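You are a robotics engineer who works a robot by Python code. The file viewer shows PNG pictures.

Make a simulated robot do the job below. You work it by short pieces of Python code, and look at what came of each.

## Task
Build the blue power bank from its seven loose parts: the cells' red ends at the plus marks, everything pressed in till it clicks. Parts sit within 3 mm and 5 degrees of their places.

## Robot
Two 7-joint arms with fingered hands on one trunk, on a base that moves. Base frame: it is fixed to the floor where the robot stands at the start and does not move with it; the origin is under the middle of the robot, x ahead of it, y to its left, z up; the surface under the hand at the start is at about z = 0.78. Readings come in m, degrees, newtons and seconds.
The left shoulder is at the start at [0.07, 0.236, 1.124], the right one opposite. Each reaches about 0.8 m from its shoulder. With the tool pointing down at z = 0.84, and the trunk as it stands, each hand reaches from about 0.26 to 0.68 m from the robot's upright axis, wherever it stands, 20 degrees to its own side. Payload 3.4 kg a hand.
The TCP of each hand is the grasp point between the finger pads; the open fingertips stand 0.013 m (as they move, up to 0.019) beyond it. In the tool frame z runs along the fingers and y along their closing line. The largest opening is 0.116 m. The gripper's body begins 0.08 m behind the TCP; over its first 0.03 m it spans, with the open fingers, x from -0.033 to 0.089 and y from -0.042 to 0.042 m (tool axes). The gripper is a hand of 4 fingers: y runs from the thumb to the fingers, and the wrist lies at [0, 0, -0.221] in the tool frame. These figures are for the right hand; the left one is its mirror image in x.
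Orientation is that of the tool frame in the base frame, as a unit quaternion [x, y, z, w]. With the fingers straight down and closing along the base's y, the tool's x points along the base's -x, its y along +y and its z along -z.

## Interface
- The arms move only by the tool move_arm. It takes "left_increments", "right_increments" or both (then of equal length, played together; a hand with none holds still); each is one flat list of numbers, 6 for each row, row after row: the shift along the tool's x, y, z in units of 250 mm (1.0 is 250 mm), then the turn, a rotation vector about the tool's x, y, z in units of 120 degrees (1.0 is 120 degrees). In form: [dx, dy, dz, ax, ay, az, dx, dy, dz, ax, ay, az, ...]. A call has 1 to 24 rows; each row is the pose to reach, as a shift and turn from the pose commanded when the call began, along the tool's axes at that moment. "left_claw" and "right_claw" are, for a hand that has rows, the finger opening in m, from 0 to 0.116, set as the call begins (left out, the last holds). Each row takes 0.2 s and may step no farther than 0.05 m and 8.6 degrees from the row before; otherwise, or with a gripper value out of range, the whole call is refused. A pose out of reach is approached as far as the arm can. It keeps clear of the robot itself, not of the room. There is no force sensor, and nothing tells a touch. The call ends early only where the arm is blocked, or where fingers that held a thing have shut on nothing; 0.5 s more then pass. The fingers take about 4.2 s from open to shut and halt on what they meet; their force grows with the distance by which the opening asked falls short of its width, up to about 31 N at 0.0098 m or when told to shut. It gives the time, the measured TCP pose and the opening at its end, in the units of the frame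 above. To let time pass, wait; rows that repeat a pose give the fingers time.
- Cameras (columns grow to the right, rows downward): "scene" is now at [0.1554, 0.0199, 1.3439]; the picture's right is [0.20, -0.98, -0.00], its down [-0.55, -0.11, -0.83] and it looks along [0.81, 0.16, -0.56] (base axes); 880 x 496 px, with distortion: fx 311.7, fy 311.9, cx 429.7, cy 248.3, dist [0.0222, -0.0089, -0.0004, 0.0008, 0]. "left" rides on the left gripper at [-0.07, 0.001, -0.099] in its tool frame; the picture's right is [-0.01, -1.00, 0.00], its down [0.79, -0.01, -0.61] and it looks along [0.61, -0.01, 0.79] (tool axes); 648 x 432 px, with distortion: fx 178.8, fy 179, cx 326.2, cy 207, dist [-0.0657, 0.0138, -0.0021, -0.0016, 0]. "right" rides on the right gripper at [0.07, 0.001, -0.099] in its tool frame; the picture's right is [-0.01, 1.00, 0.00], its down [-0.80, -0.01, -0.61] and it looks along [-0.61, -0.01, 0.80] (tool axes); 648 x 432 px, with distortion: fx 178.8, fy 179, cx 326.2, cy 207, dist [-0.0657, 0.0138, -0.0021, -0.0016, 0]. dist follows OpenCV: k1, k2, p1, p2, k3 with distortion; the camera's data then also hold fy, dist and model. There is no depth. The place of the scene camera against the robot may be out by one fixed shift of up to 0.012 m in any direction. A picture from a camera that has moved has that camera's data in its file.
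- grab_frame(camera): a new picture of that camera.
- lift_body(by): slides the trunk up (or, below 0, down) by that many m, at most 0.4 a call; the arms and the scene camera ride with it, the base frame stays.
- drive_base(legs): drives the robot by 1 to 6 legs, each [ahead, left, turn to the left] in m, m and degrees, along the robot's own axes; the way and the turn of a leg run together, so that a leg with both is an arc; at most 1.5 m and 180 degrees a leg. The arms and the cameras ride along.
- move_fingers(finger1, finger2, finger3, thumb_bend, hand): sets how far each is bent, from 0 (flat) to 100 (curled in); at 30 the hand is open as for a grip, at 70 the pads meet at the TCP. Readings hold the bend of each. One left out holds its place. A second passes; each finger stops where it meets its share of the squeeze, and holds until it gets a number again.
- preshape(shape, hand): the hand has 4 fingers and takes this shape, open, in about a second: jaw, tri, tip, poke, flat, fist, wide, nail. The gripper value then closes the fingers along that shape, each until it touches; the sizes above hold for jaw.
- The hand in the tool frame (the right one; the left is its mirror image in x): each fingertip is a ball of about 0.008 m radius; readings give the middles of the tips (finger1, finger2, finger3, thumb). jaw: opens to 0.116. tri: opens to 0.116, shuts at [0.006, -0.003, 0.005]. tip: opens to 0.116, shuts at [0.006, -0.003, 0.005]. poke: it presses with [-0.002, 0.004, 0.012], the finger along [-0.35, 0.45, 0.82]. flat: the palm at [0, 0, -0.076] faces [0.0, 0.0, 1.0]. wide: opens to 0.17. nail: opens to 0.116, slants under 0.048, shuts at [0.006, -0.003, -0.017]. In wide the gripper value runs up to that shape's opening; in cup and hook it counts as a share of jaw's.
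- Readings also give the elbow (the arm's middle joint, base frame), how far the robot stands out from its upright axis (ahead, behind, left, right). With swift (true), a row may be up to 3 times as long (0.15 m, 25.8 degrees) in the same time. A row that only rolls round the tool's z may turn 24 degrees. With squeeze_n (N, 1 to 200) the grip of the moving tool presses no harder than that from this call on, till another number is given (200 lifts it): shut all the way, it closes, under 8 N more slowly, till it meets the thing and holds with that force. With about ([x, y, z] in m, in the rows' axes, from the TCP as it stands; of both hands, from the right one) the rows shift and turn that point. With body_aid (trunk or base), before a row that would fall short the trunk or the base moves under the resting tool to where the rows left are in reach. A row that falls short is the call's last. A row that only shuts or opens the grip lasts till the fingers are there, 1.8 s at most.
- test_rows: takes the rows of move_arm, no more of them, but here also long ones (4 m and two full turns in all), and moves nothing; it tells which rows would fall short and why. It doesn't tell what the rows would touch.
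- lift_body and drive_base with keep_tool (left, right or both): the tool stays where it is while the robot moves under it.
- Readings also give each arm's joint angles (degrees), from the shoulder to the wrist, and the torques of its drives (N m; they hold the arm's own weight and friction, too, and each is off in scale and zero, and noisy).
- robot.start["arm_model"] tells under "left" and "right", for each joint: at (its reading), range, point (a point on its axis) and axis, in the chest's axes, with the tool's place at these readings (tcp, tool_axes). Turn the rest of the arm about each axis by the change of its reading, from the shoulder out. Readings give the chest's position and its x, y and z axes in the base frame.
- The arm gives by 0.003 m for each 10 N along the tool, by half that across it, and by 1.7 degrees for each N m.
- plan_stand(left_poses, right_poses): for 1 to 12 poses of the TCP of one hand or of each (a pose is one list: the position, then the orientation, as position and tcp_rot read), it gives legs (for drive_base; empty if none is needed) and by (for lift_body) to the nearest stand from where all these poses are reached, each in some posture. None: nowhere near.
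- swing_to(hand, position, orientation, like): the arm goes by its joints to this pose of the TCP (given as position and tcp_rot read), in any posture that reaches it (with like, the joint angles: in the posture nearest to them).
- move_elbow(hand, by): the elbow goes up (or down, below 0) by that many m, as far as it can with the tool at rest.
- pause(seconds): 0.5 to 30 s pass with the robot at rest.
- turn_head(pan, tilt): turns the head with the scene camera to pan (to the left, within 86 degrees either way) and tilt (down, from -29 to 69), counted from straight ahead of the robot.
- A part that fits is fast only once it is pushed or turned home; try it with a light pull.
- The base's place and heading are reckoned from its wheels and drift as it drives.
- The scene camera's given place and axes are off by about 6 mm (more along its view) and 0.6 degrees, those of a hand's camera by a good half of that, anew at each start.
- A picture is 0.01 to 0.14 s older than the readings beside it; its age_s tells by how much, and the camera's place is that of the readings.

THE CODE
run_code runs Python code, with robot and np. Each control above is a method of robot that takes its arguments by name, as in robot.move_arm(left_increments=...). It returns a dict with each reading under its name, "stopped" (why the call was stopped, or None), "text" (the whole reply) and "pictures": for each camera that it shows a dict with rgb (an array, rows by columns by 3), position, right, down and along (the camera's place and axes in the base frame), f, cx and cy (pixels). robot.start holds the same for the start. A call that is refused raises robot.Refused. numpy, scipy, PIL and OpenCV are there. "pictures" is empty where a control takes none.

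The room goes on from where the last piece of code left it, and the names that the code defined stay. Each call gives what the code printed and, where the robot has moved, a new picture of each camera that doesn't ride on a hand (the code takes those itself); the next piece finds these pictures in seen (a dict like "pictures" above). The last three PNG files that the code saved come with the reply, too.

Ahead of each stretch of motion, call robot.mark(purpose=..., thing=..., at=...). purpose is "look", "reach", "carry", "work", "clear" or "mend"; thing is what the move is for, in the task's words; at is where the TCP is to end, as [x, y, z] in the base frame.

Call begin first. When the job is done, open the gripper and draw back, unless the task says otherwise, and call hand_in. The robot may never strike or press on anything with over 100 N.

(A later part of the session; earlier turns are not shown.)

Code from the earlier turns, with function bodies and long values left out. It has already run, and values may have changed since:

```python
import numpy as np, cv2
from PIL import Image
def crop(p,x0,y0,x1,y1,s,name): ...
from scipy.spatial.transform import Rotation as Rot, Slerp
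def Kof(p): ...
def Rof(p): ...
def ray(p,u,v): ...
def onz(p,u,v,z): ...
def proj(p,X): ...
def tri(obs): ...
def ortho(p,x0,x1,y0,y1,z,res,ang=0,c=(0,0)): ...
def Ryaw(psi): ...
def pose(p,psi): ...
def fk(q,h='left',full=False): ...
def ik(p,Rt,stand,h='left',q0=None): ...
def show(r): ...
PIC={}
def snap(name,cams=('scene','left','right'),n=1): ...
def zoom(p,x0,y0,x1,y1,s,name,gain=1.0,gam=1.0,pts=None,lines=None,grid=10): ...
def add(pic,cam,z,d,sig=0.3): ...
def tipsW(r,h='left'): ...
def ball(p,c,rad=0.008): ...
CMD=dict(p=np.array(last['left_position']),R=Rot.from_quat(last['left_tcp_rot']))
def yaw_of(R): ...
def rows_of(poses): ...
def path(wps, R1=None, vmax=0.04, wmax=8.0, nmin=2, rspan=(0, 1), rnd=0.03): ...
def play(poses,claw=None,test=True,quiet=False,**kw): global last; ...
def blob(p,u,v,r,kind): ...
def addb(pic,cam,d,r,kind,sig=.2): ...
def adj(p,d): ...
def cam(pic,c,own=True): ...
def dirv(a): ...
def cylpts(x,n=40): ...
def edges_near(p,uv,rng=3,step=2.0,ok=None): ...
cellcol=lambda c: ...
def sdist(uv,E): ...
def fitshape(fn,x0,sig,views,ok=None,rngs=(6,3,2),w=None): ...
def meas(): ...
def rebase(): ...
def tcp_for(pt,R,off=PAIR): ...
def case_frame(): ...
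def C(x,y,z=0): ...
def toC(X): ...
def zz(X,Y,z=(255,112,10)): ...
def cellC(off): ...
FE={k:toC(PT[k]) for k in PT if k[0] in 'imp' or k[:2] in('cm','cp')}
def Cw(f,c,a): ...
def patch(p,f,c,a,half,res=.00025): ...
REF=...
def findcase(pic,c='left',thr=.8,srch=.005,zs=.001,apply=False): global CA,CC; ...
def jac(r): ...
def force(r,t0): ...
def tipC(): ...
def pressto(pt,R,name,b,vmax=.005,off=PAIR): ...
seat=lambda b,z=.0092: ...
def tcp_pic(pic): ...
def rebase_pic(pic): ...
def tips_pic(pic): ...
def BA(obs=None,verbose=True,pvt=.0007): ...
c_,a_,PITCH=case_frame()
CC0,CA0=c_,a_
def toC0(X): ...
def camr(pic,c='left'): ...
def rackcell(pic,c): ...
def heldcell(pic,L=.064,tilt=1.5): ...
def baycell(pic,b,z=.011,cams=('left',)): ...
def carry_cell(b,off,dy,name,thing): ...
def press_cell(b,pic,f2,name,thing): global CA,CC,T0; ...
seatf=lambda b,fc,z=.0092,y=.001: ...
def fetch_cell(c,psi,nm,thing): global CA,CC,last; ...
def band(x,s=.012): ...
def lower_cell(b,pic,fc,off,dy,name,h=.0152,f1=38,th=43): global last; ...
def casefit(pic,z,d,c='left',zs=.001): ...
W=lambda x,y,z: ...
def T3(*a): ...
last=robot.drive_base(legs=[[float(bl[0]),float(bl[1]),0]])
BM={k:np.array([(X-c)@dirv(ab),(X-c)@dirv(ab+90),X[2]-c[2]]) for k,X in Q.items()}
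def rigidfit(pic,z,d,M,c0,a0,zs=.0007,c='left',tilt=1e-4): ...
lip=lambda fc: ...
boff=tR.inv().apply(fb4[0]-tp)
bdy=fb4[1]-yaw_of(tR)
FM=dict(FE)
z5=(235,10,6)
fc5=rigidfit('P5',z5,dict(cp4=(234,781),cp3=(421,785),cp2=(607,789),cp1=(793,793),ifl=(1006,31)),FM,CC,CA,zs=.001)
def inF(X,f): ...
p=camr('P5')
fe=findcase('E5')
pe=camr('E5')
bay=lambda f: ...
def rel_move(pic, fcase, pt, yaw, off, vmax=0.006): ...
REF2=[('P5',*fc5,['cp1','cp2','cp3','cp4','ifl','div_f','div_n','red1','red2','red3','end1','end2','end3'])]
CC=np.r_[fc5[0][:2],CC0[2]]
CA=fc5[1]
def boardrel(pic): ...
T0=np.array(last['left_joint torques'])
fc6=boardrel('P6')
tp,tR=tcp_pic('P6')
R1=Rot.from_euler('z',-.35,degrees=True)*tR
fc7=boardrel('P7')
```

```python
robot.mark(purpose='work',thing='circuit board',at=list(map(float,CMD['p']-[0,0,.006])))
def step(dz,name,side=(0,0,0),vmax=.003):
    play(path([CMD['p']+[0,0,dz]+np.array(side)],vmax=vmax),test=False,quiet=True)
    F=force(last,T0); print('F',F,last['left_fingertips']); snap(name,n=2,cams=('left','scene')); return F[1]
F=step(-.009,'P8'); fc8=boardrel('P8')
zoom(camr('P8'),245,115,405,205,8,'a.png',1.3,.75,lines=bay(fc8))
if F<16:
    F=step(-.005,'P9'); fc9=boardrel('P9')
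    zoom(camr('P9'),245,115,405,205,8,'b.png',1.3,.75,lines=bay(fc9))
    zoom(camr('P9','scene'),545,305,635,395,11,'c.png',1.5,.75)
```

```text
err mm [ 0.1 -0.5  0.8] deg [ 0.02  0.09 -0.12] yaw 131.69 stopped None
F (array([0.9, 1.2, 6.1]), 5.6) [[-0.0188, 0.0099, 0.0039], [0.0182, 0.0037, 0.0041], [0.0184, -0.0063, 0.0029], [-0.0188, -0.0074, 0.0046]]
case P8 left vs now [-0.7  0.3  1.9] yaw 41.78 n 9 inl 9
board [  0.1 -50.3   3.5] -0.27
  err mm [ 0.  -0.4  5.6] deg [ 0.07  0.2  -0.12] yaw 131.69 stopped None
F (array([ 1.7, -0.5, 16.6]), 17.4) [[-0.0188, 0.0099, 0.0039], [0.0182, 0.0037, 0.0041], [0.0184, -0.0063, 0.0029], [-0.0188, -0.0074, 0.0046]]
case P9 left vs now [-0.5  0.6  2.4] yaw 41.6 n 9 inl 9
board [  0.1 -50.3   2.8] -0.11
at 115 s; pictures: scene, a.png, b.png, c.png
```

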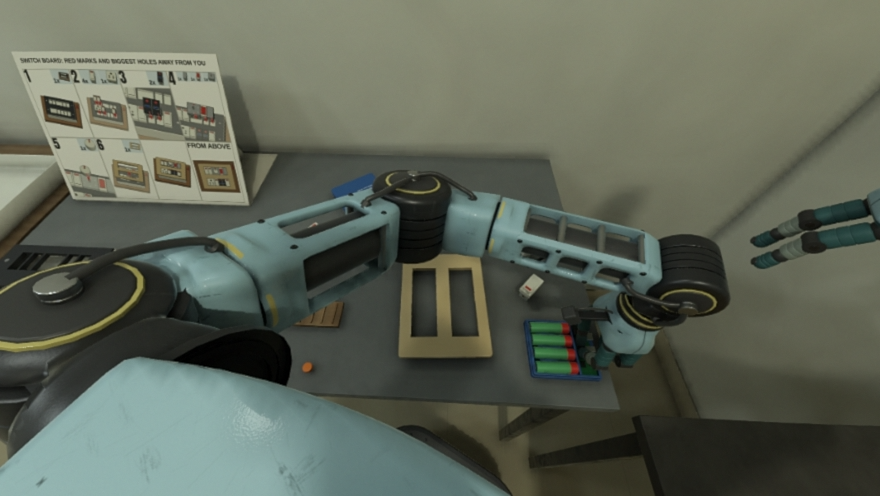

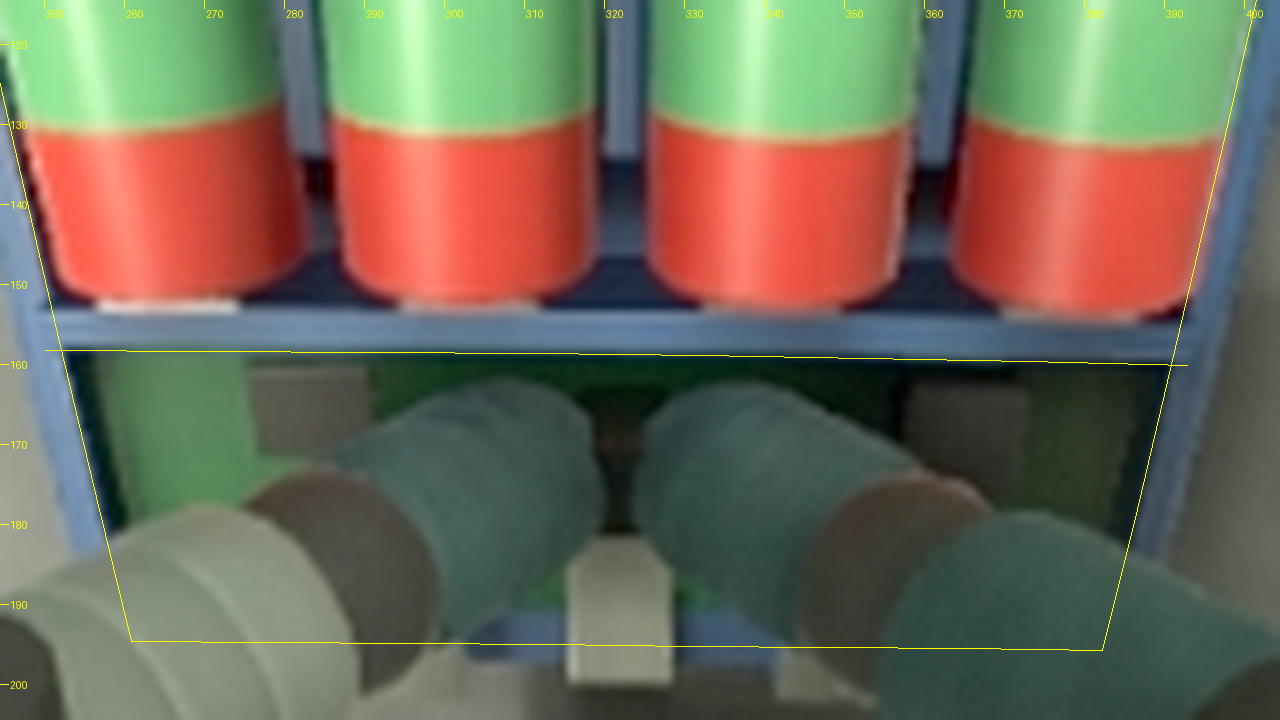

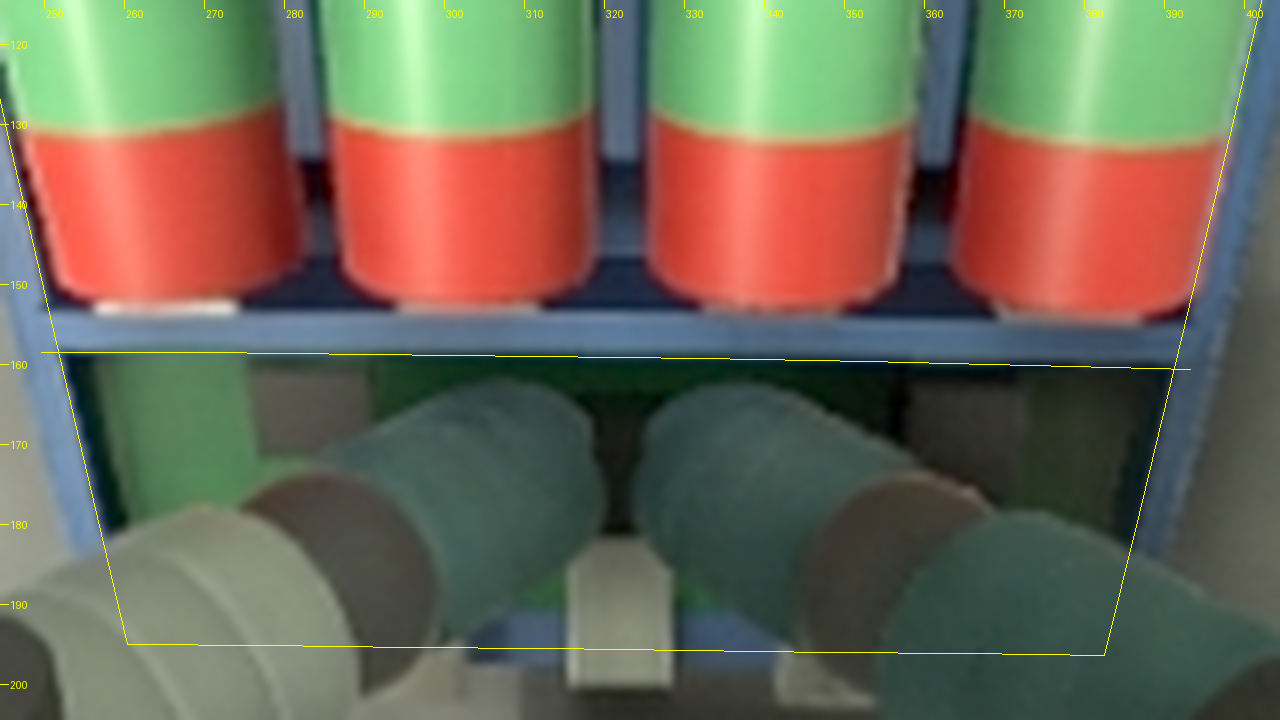

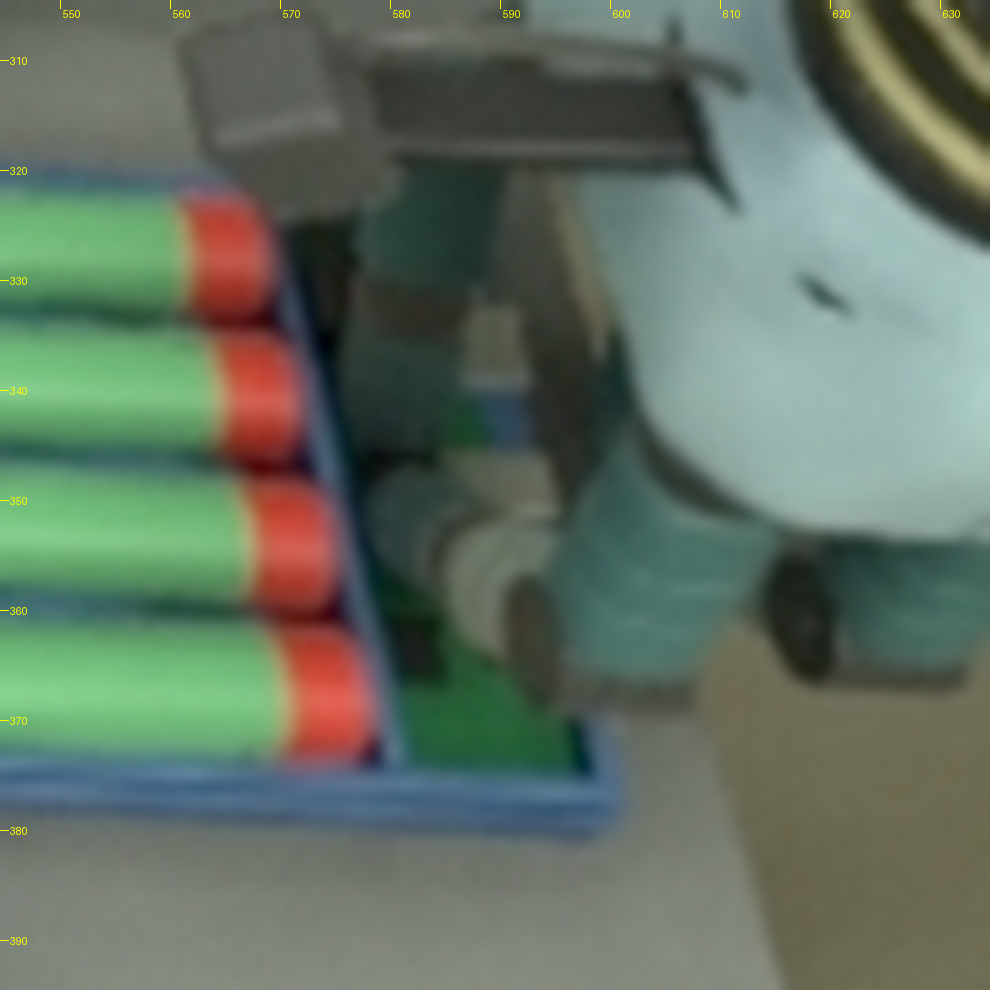

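```python
F=step(.0105,'P10',vmax=.004); fc10=boardrel('P10')
zoom(camr('P10'),245,115,405,205,8,'a.png',1.3,.75,lines=bay(fc10))
print(tcp_pic('P9')[0],tcp_pic('P10')[0],PIC['P9']['r']['left_position'],last['left_position'])
```

```text
err mm [-1.2 -0.7 -1.1] deg [-0.03 -0.01 -0.12] yaw 131.69 stopped None
F (array([ 0.5, -0.2, -1.7]), -1.4) [[-0.0188, 0.0099, 0.0039], [0.0182, 0.0037, 0.0041], [0.0184, -0.0063, 0.0029], [-0.0188, -0.0074, 0.0046]]
case P10 left vs now [-0.4 -0.8  2.7] yaw 41.56 n 9 inl 9
board [  0.2 -50.3   4. ] -0.0
[ 0.7366 -0.0402  0.8021] [ 0.7376 -0.041   0.8036] [0.737, -0.0407, 0.8004] [0.7358, -0.041, 0.8042]
at 117 s; pictures: scene, a.png
```

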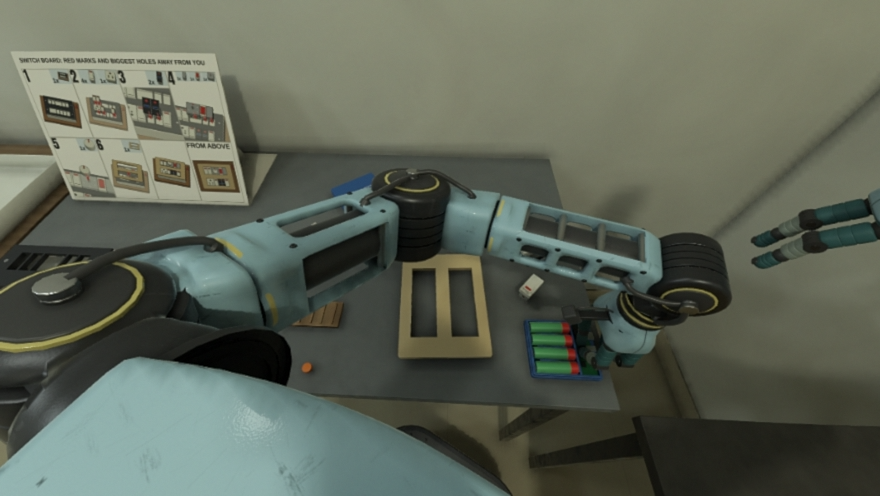

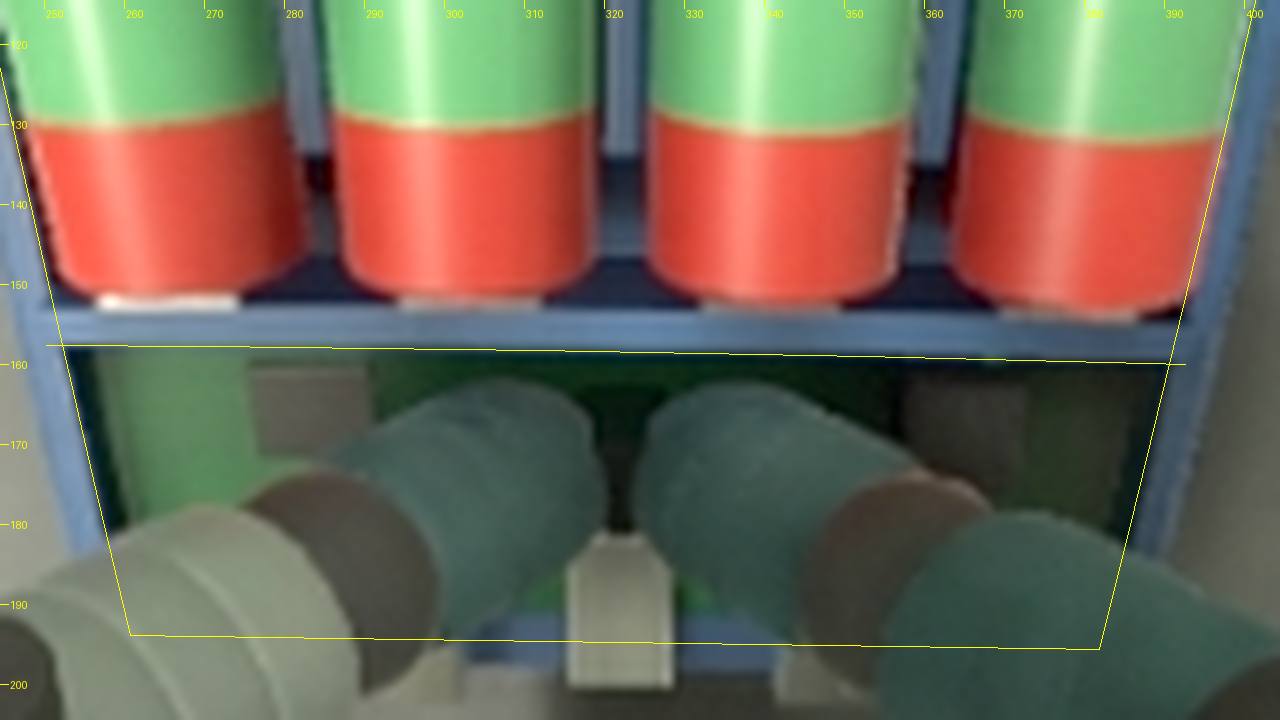

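```python
play(path([CMD['p']-[0,0,.004]],vmax=.004),test=False,quiet=True); print(force(last,T0))
robot.mark(purpose='clear',thing='circuit board',at=list(map(float,CMD['p']+[0,0,.05])))
play([(CMD['p']+[0,0,dz],CMD['R']) for dz in (.0005,.001,.0015,.002,.006,.018,.034,.046,.05)],claw=.014,test=False,quiet=True)
robot.mark(purpose='reach',thing='lid',at=[.697,.524,.797])
last=robot.preshape(shape='jaw',hand='left'); show(last)
snap('P11',n=3); fc11=findcase('P11',thr=.75)
bf=lambda f,h=.0035:(Cw([0,-.0502,h],*f)[0],f[1]+90)
zoom(camr('P11'),235,10,415,200,6,'a.png',1.3,.75,lines=bay(fc11),pts=Cw(list(BM.values()),*bf(fc11)))
def rrect(hx,hy,r,z,n=7):
    out=[]
    for (sx,sy,a0) in [(1,1,0),(-1,1,90),(-1,-1,180),(1,-1,270)]:
        for t in np.radians(np.linspace(a0,a0+90,n)): out.append([sx*(hx-r)+r*np.cos(t),sy*(hy-r)+r*np.sin(t),z])
    return np.array(out+out[:1])
def lidpts(x): # centre of top (3), yaw of case-like frame, half width, half length, height, corner radius
    return [Cw(rrect(x[4],x[5],x[7],z),np.array(x[:3]),x[3]) for z in (0,-x[6])]
blue=lambda c:c[2]>1.3*c[0] and c[2]>c[1]*1.08
xl,i=fitshape(lidpts,[.697,.524,.798,-103,.048,.0545,.017,.004],[.01,.01,.002,10,.003,.003,.003,.002],[camr('P0'),camr('P1'),camr('P4'),camr('P4','scene')],blue,rngs=(8,5,3,2)); print(xl,i)
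zoom(camr('P0'),30,60,220,225,6,'b.png',1.2,.8,lines=lidpts(xl))
zoom(camr('P4','scene'),320,160,405,228,12,'c.png',1.4,.8,lines=lidpts(xl))
```

```text
err mm [-1.1 -0.5 -0.1] deg [-0.03 -0.01 -0.12] yaw 131.69 stopped None
(array([-0.6,  0.3,  1.8]), 1.5)
  err mm [-0.8 -0.7 -0.6] deg [-0.03 -0.01 -0.12] yaw 131.69 stopped None
t 121.1 stopped None pos [0.7362, -0.041, 0.8506] rot [0.912, -0.409, -0.001, -0.002] w 0.1138
  q [73.9, -2.9, -82.2, 80.9, -107.6, 95.8, 109.2] tq [11.82, -1.84, 5.99, 1.45, -0.07, 0.02, -0.09]
  tips [[-0.0189, 0.0641, 0.0048], [0.0188, 0.064, 0.0047], [0.019, -0.0644, 0.0049], [-0.019, -0.0636, 0.0057]] bend [31.0, 32.0, 31.0, 31.0]
case P11 left vs now [-0.2  1.4 -1.2] yaw 41.84 n 13 inl 13
[   0.6949    0.5274    0.7961 -101.2794    0.0485    0.0556    0.0153    0.0085] [(133, 0.45), (136, 0.58), (121, 0.59), (104, 0.37)]
at 121 s; pictures: scene, a.png, b.png, c.png
```

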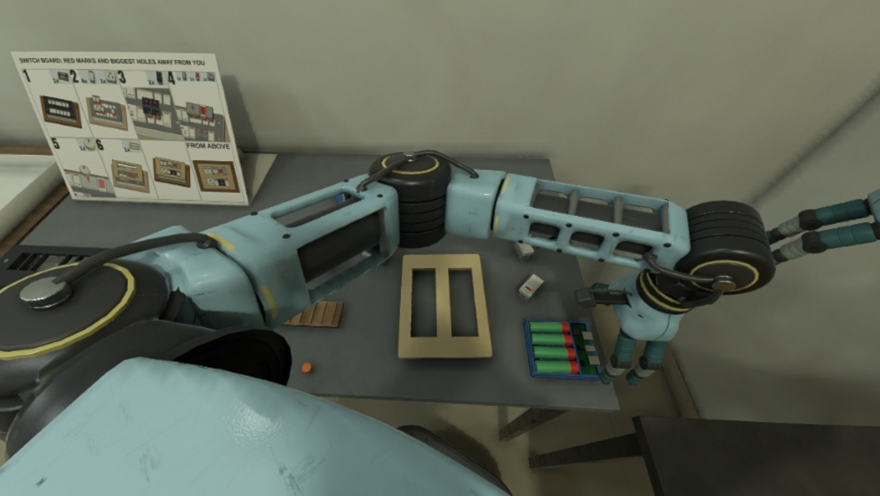

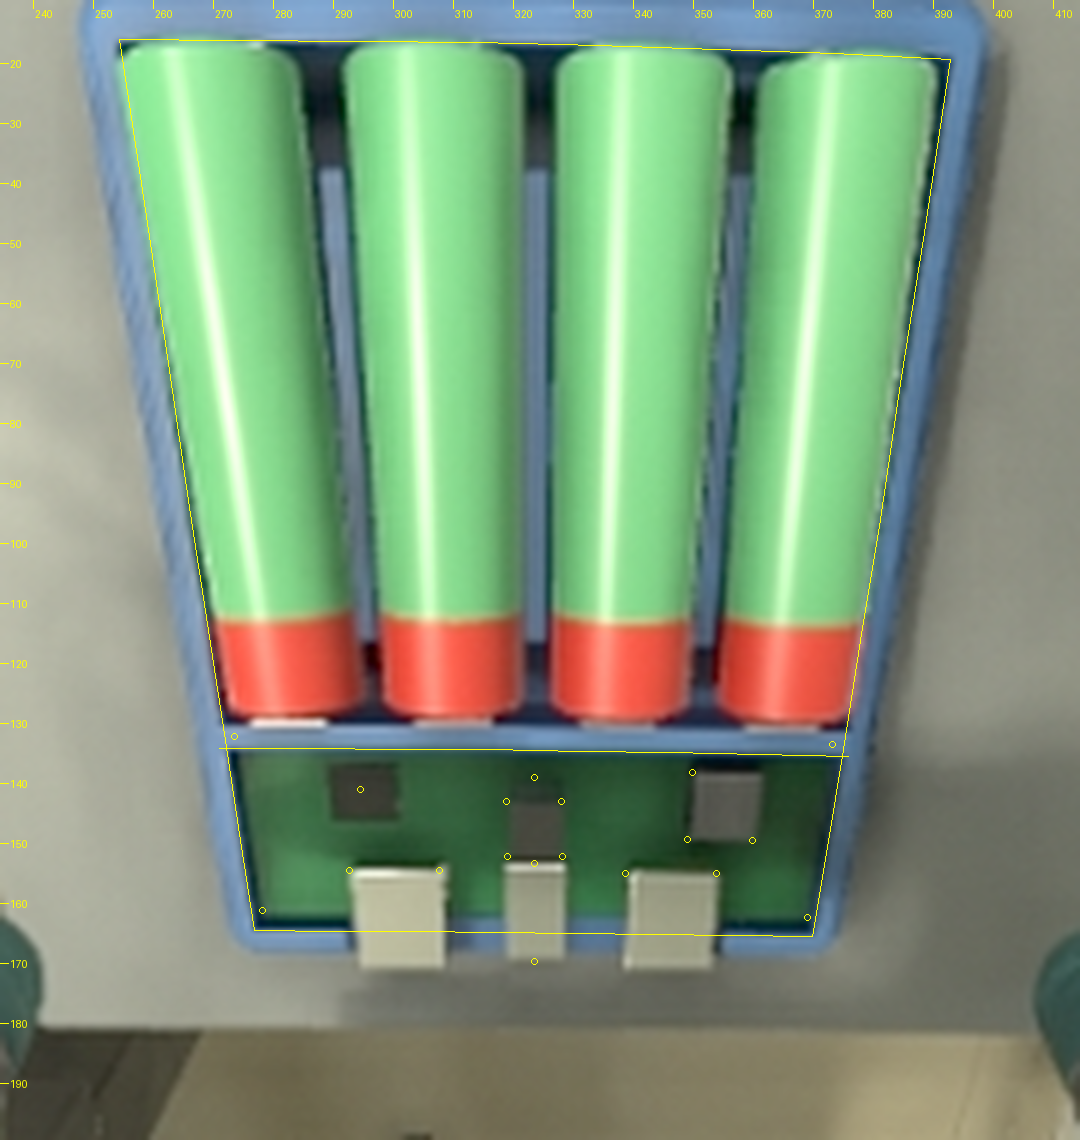

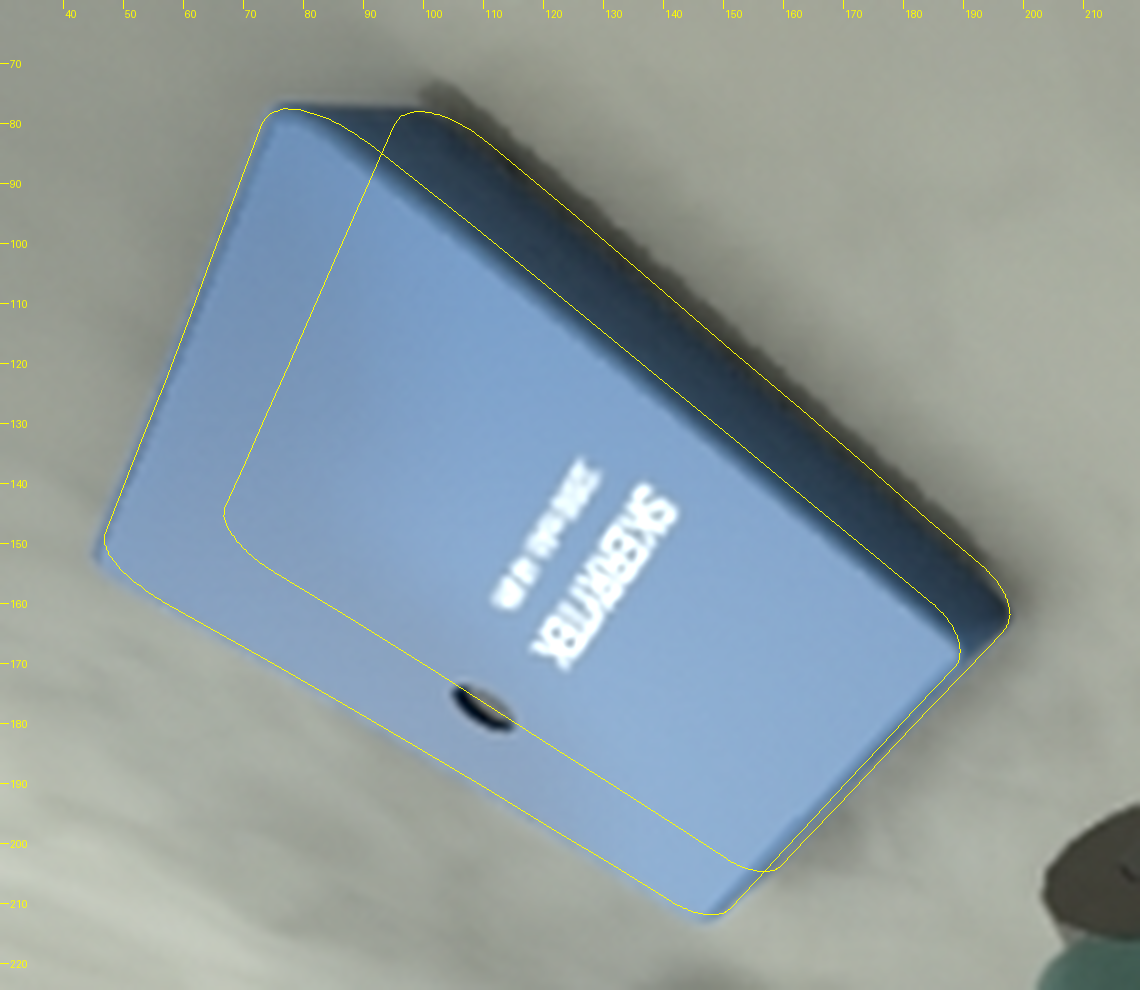

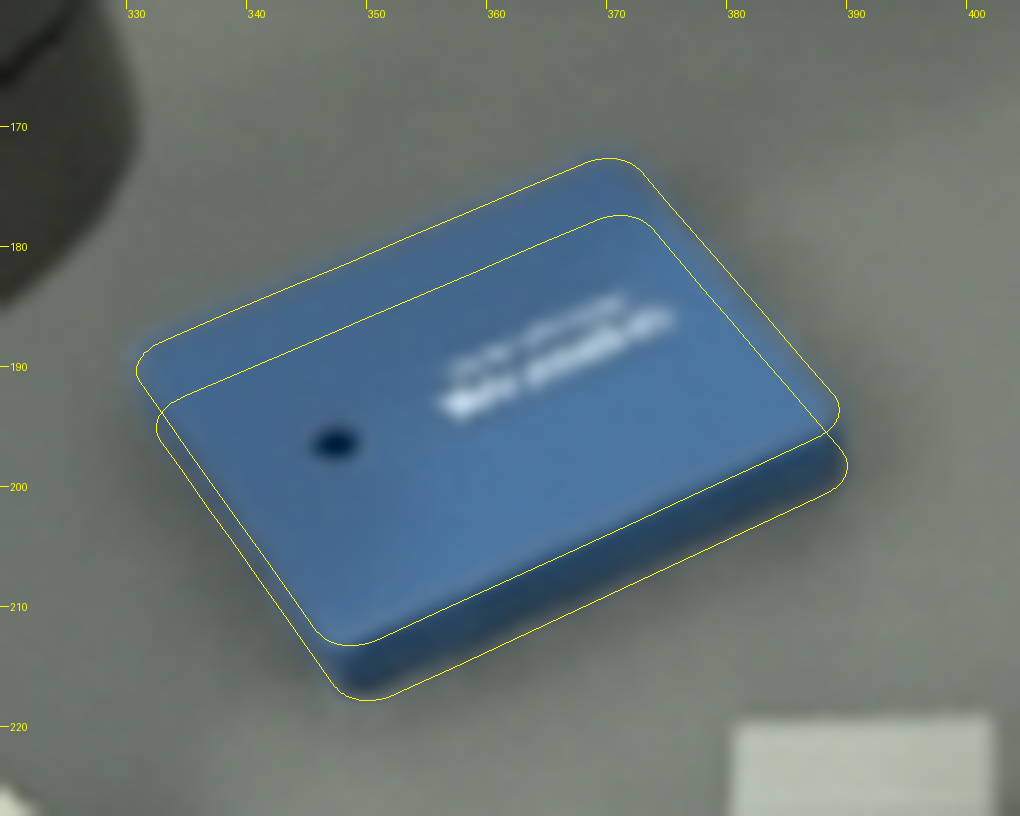

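```python
bt=np.array([.3905,.2675,.788]); ims=[]
for k in ['D0','D1','C0','C1','B1','E0','E1','D6','B5r','E5','P00']:
    p=camr(k); u,v=proj(p,bt)[0]; print(k,u,v,np.degrees(np.arccos(-(bt-p['position'])[2]/np.linalg.norm(bt-p['position']))))
    if 5<u<643 and 22<v<410:
        u=int(np.clip(u,22,625));v=int(v); ims.append(np.array(zoom(p,u-22,v-22,u+22,v+22,9,'t.png',1.2,.75)))
while len(ims)%4: ims.append(ims[0]*0)
Image.fromarray(np.concatenate([np.concatenate(ims[i:i+4],1) for i in range(0,len(ims),4)],0)).save('a.png')
```

```text
D0 229.57914893192623 127.1233409882771 29.54538973518973
D1 182.10979761905946 154.53664833012948 43.04012498502592
C0 454.5549847376222 108.80465376671833 34.22987966596625
C1 482.5659252710635 118.52816482306625 40.85797480732609
B1 522.9736510747887 30.184071520574122 40.48763972427743
E0 245.39033427889598 239.70439118817447 52.481656245933976
E1 232.3288959068252 257.84564588073397 58.59927831547562
D6 -143.2562557707094 235.714616736529 74.32829980932367
B5r -246.2814429703438 212.08968226194932 74.0008155860284
E5 -569.4795361894433 143.83596102006672 72.8272171128903
P00 218.94620085056073 290.0367499658609 67.13566445217616
at 121 s; pictures: t.png, a.png
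```

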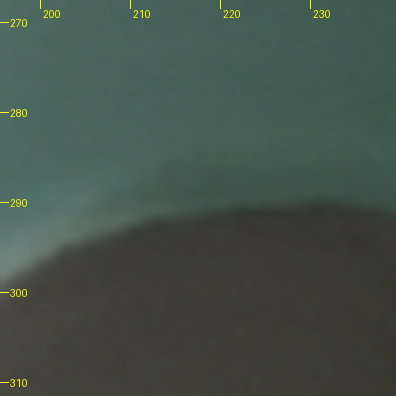

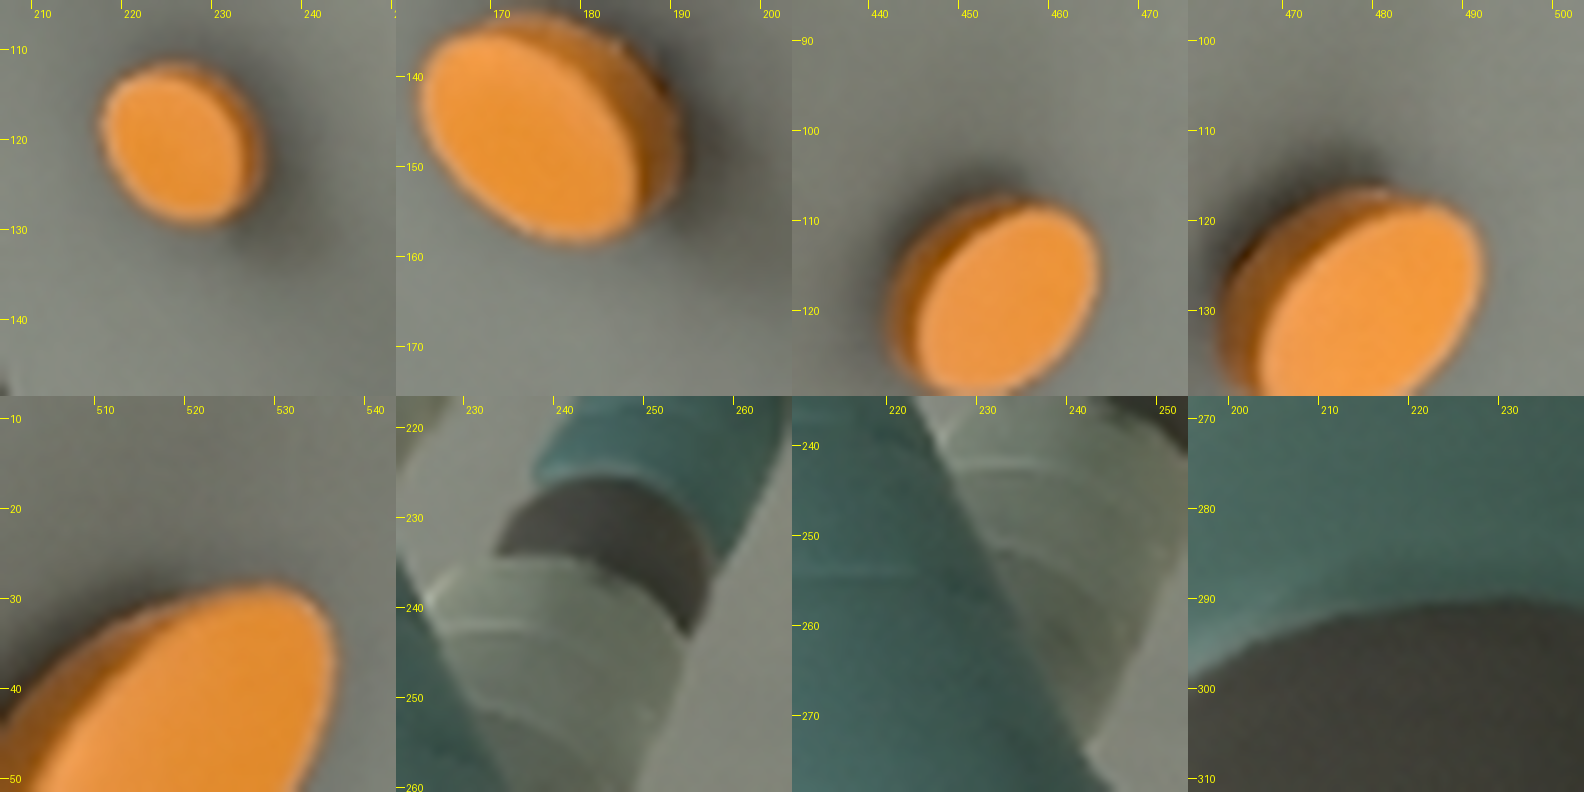

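```python
def cappts(x):
    t=np.linspace(0,2*np.pi,41); ring=np.stack([np.cos(t),np.sin(t),0*t],1)*x[3]
    return [np.array(x[:3])+ring,np.array(x[:3])+ring-[0,0,x[4]]]
orange=lambda c:c[0]>1.35*c[1] and c[0]>2*c[2]
print(tri([(cam('D0','left'),225.4,120.6),(cam('D1','left'),174.3,146.9),(cam('C0','left'),455.5,119.6),(camr('C1'),479.7,131.3)]))
xb,i=fitshape(cappts,[.390,.2715,.791,.008,.004],[.005,.005,.005,.002,.002],[cam('D0','left'),cam('D1','left'),cam('C0','left')],orange,rngs=(8,5,3,2)); print(xb,i)
for k in ['D1','C1','B1']: print(fitshape(cappts,xb,[.005,.005,.0005,.002,.002],[camr(k)],orange,rngs=(6,3,2)))
CC=np.r_[(fc11[0][:2]+CC[:2])/2,CC0[2]];CA=41.7
psi=xl[3]+90; Rg=Ryaw(psi); g=np.array([xl[0],xl[1],.797])
robot.mark(purpose='reach',thing='lid',at=list(map(float,g)))
rebase(); play(path([(CMD['p']+g)/2+[0,0,.055],g+[0,0,.07],g+[0,0,.035]],Rg,vmax=.04,rspan=(0,.92),rnd=.04),claw=.116,squeeze_n=200)
snap('L0',n=3,cams=('left','scene'))
xl2,i=fitshape(lidpts,[*xl[:2],.798,xl[3],.048,.0545,.017,.005],[.01,.01,.0007,10,.003,.003,.001,.002],[camr('L0')],blue,rngs=(8,5,3,2)); print(xl2,i)
zoom(camr('L0'),170,0,480,260,4,'a.png',1.2,.8,lines=lidpts(xl2))
```

```text
(array([0.3855, 0.2717, 0.7906]), [array([0.4, 0.2]), array([-0. , -0.7]), array([-0.7,  0.3]), array([ 1.7, -0.5])])
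[0.386  0.2717 0.7914 0.0072 0.0053] [(24, 0.21), (53, 0.11), (40, 0.14)]
(array([0.3864, 0.272 , 0.7914, 0.0072, 0.0054]), [(53, 0.06)])
(array([0.3867, 0.2729, 0.7914, 0.0072, 0.0052]), [(56, 0.06)])
(array([0.3857, 0.2733, 0.7914, 0.0074, 0.0047]), [(84, 0.04)])
test: 21 every row is in reach
left fingertips at the last pose, as now bent (base frame): [[0.727, 0.586, 0.827], [0.69, 0.594, 0.827], [0.665, 0.468, 0.827], [0.702, 0.461, 0.827]]
t 126.5 stopped None pos [0.6952, 0.5263, 0.8312] rot [0.099, 0.995, 0.0, 0.001] w 0.115
  q [72.2, 66.3, -77.7, 75.5, -96.0, 84.0, -106.9] tq [10.0, 3.48, 6.22, 0.87, 0.01, 0.0, -0.02]
  tips [[-0.019, 0.0659, 0.0049], [0.0189, 0.0664, 0.0053], [0.0191, -0.0658, 0.005], [-0.0186, -0.0659, 0.0038]] bend [30.0, 30.0, 30.0, 31.0]
  err mm [ 0.3 -1.1 -0.8] deg [-0.01 -0.11 -0.08] yaw -11.36 stopped None
[   0.699     0.5314    0.798  -114.6414    0.0485    0.0546    0.017     0.0049] [(42, 0.15)]
at 126 s; pictures: scene, a.png
```

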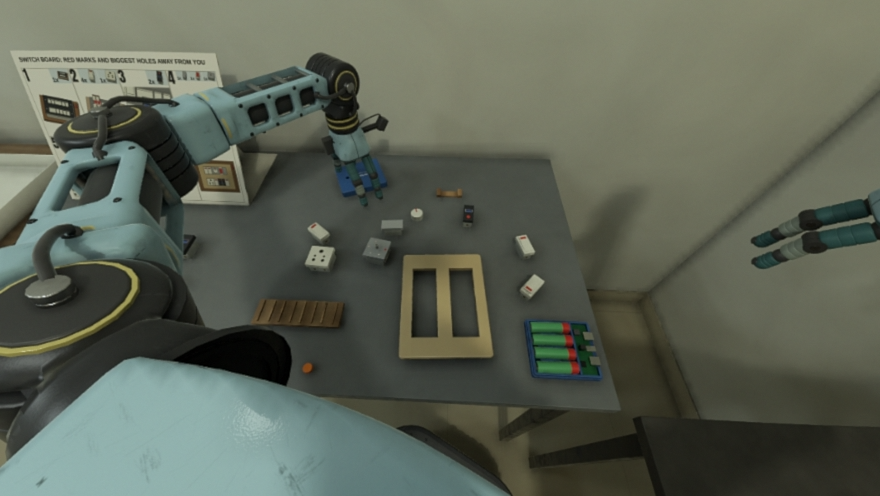

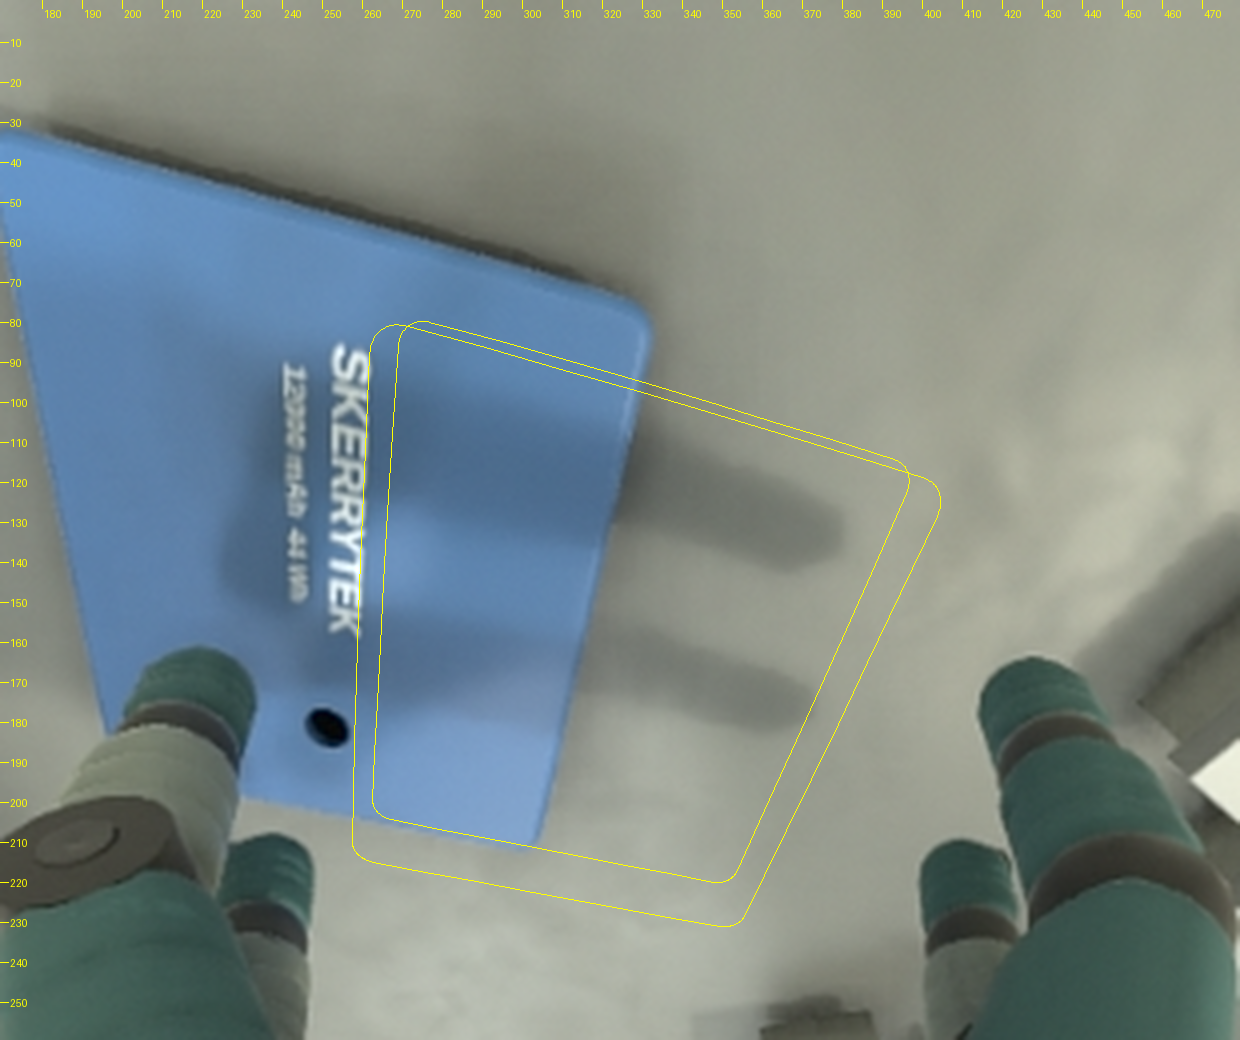

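```python
print(last['text'])
snap('L1',n=3,cams=('left','scene'))
a=zoom(camr('P4','scene'),230,140,630,410,3,'a.png',1.3,.8,grid=50); b=zoom(camr('L1','scene'),230,140,630,410,3,'b.png',1.3,.8,grid=50)
p=camr('L1'); h=onz(p,*blob(p,251.3,181.3,9,'dark')[:2],.798); print('hole',h)
c0=h+.031*dirv(-24.6)
xl2,i=fitshape(lidpts,[*c0[:2],.798,-114.6,.048,.0545,.017,.005],[.01,.01,.0007,10,.003,.003,.001,.002],[p],blue,rngs=(8,5,3,2)); print(xl2,i,inF(h,(xl2[:3],xl2[3])))
print(np.abs(PIC['L0']['left']['rgb'].astype(int)-PIC['L1']['left']['rgb']).mean())
zoom(p,0,0,648,432,2,'c.png',1.2,.8,lines=lidpts(xl2),grid=50)
```

```text
time_s: 126.5
left_position: [0.6952, 0.5263, 0.8312]
left_tcp_rot: [0.099, 0.995, 0.0, 0.001]
left_width: 0.115
left_shape: jaw
left_bend: [30.0, 30.0, 30.0, 31.0]
left_fingertips: [[-0.019, 0.0659, 0.0049], [0.0189, 0.0664, 0.0053], [0.0191, -0.0658, 0.005], [-0.0186, -0.0659, 0.0038]]
left_joint angles: [72.2, 66.3, -77.7, 75.5, -96.0, 84.0, -106.9]
left_joint torques: [10.0, 3.48, 6.22, 0.87, 0.01, 0.0, -0.02]
left_elbow: [0.3956, 0.4697, 1.0898]
right_position: [0.8905, -0.1682, 0.996]
right_tcp_rot: [-0.125, 0.992, 0.0, -0.001]
right_width: 0.1161
right_shape: jaw
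right_bend: [30.0, 30.0, 30.0, 30.0]
right_fingertips: [[0.0186, 0.0662, 0.005], [-0.0194, 0.0664, 0.0053], [-0.0188, -0.0657, 0.0052], [0.0192, -0.0659, 0.005]]
right_joint angles: [77.8, 43.8, -55.1, 86.2, -101.6, 115.3, 127.1]
right_joint torques: [13.33, 0.95, 4.56, 0.39, 0.16, -0.04, -0.09]
right_elbow: [0.6939, -0.3674, 1.0953]
left joints allow a turn about the tool's z of: [60.0, -280.0]
trunk travel left (down, up): [-0.63, 0.31]
robot x, y, heading: [0.3176, -0.04, 14.4]
stands out: [0.598, 0.263, 0.539, 0.484]
chest position: [0.3215, -0.0407, 1.1233]
chest axes: [[0.9691, 0.2468, -0.0029], [-0.2468, 0.9691, -0.0006], [0.0027, 0.0013, 1.0]]
head pan, tilt: [29.9, 53.9]
hole [0.7036 0.5888 0.798 ]
[   0.7322    0.5756    0.798  -114.306     0.0475    0.0542    0.017     0.0058] [(349, 0.2)] [ -0.2 -31.5   0. ]
3.5188602632982775
at 126 s; pictures: a.png, b.png, c.png
```

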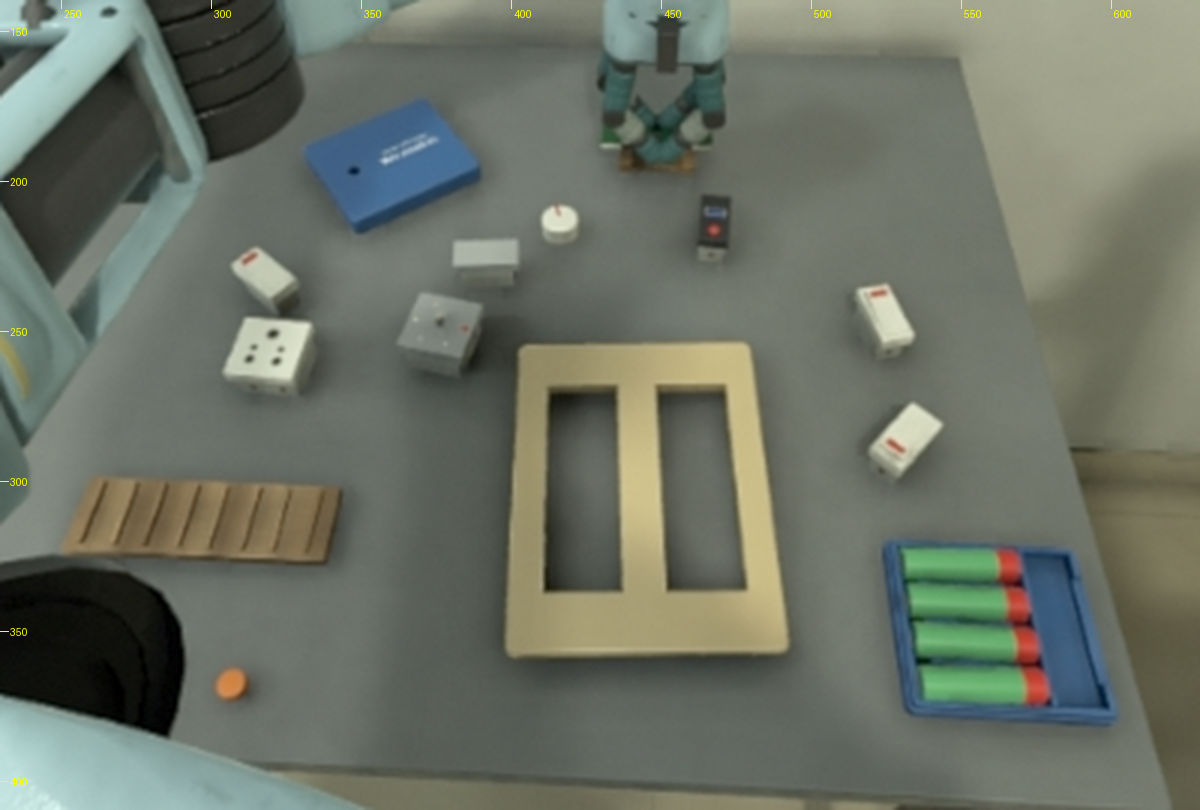

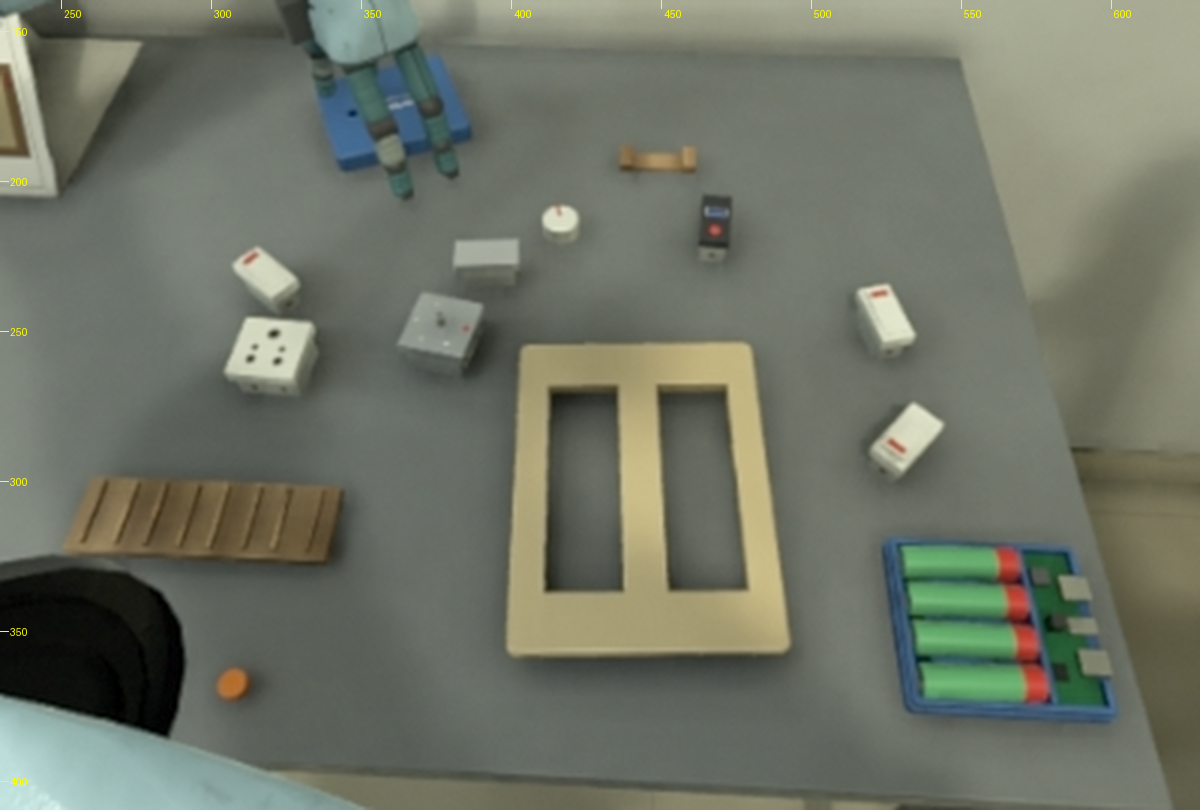

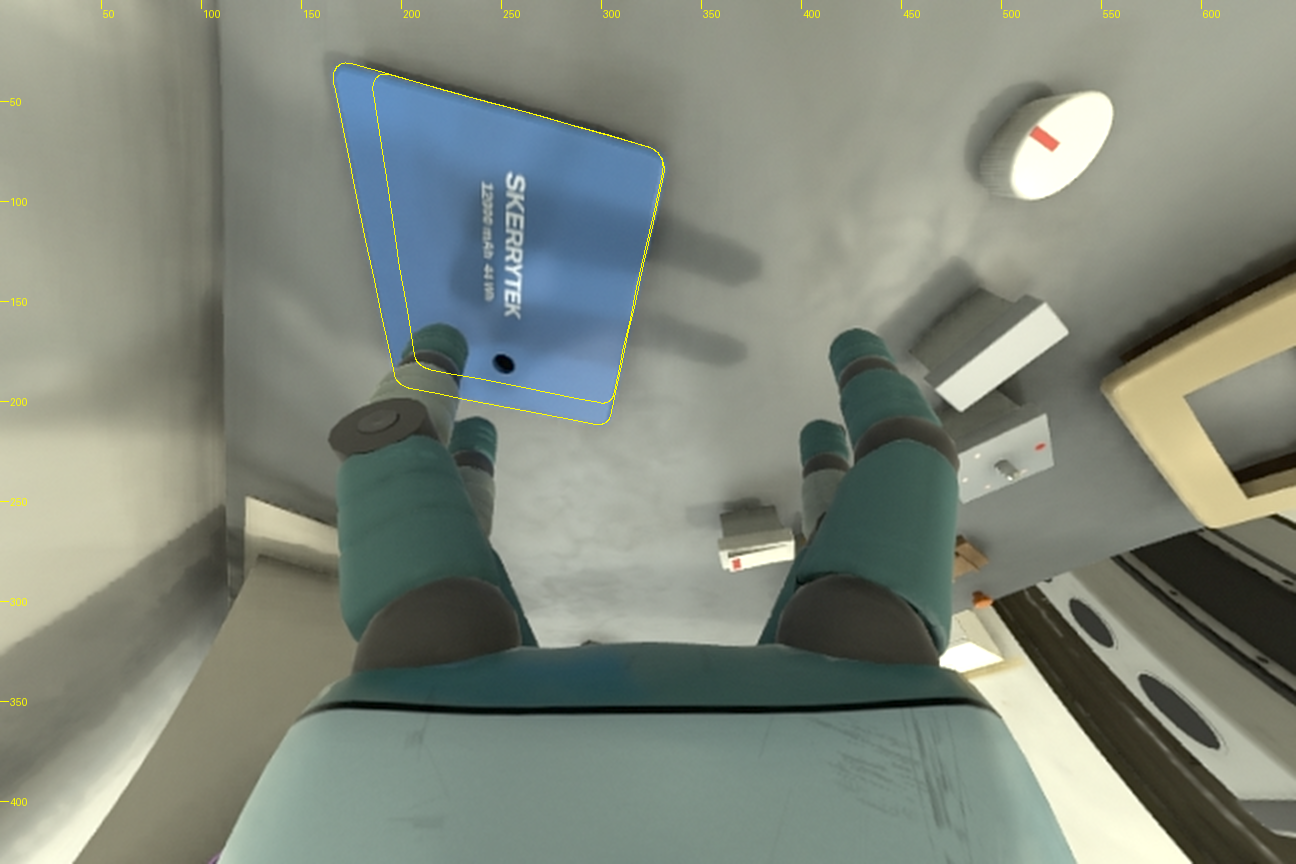

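```python
e=onz(p,110,130,.781); print('back edge Tx',e@dirv(41.9),'lid',xl2[:3]@dirv(41.9))
Rg=Ryaw(xl2[3]+90); g=np.array([xl2[0],xl2[1],.7968])
robot.mark(purpose='reach',thing='lid',at=list(map(float,g)))
rebase_pic('L1'); play(path([g+[0,0,.028]],Rg,vmax=.03),quiet=True)
snap('L2',n=3,cams=('left',))
xl3,i=fitshape(lidpts,[*xl2[:4],.0478,.0543,.017,.0058],[.01,.01,.0007,10,.001,.001,.001,.001],[camr('L2')],blue,rngs=(8,5,3,2)); print(xl3,i)
if np.linalg.norm(xl3[:2]-xl2[:2])<.004 and i[0][0]>200:
    Rg=Ryaw(xl3[3]+90); rebase_pic('L2'); T0=np.array(last['left_joint torques'])
    play(path([np.r_[xl3[:2],xl3[2]-.0012]],Rg,vmax=.012),test=False,quiet=True); print(force(last,T0))
    snap('L3',n=3,cams=('left','scene'))
    xl4,i=fitshape(lidpts,xl3,[.01,.01,.0007,10,.001,.001,.001,.001],[camr('L3')],blue,rngs=(5,3,2)); print(xl4,i); print(inF(tips_pic('L3'),(xl4[:3],xl4[3])))
    zoom(camr('L3'),180,70,470,280,5,'a.png',1.2,.8,lines=lidpts(xl4))
    zoom(camr('L3','scene'),320,120,410,205,10,'b.png',1.4,.8)
```

```text
back edge Tx 1.0319064435327758 lid 0.9294141542438196
test: 4 every row is in reach
left fingertips at the last pose, as now bent (base frame): [[0.778, 0.627, 0.821], [0.743, 0.643, 0.821], [0.689, 0.523, 0.821], [0.723, 0.507, 0.822]]
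  err mm [ 1.  -1.2 -0.1] deg [-0.09  0.14 -0.18] yaw -24.49 stopped None
[   0.733     0.5745    0.7977 -114.1287    0.0473    0.0537    0.0165    0.0048] [(299, 0.19)]
  err mm [1.7 2.6 0.6] deg [-0.2   0.16  0.12] yaw -24.01 stopped None
(array([ 0.4, -0.2,  0.5]), 0.8)
[   0.7333    0.5754    0.7978 -114.1812    0.0476    0.054     0.0156    0.0054] [(337, 0.19)]
[[-66.4  17.9  -6.2]
 [-66.7 -20.   -6.6]
 [ 65.5 -19.5  -5.6]
 [ 65.4  18.2  -4.4]]
at 129 s; pictures: scene, a.png, b.png
```

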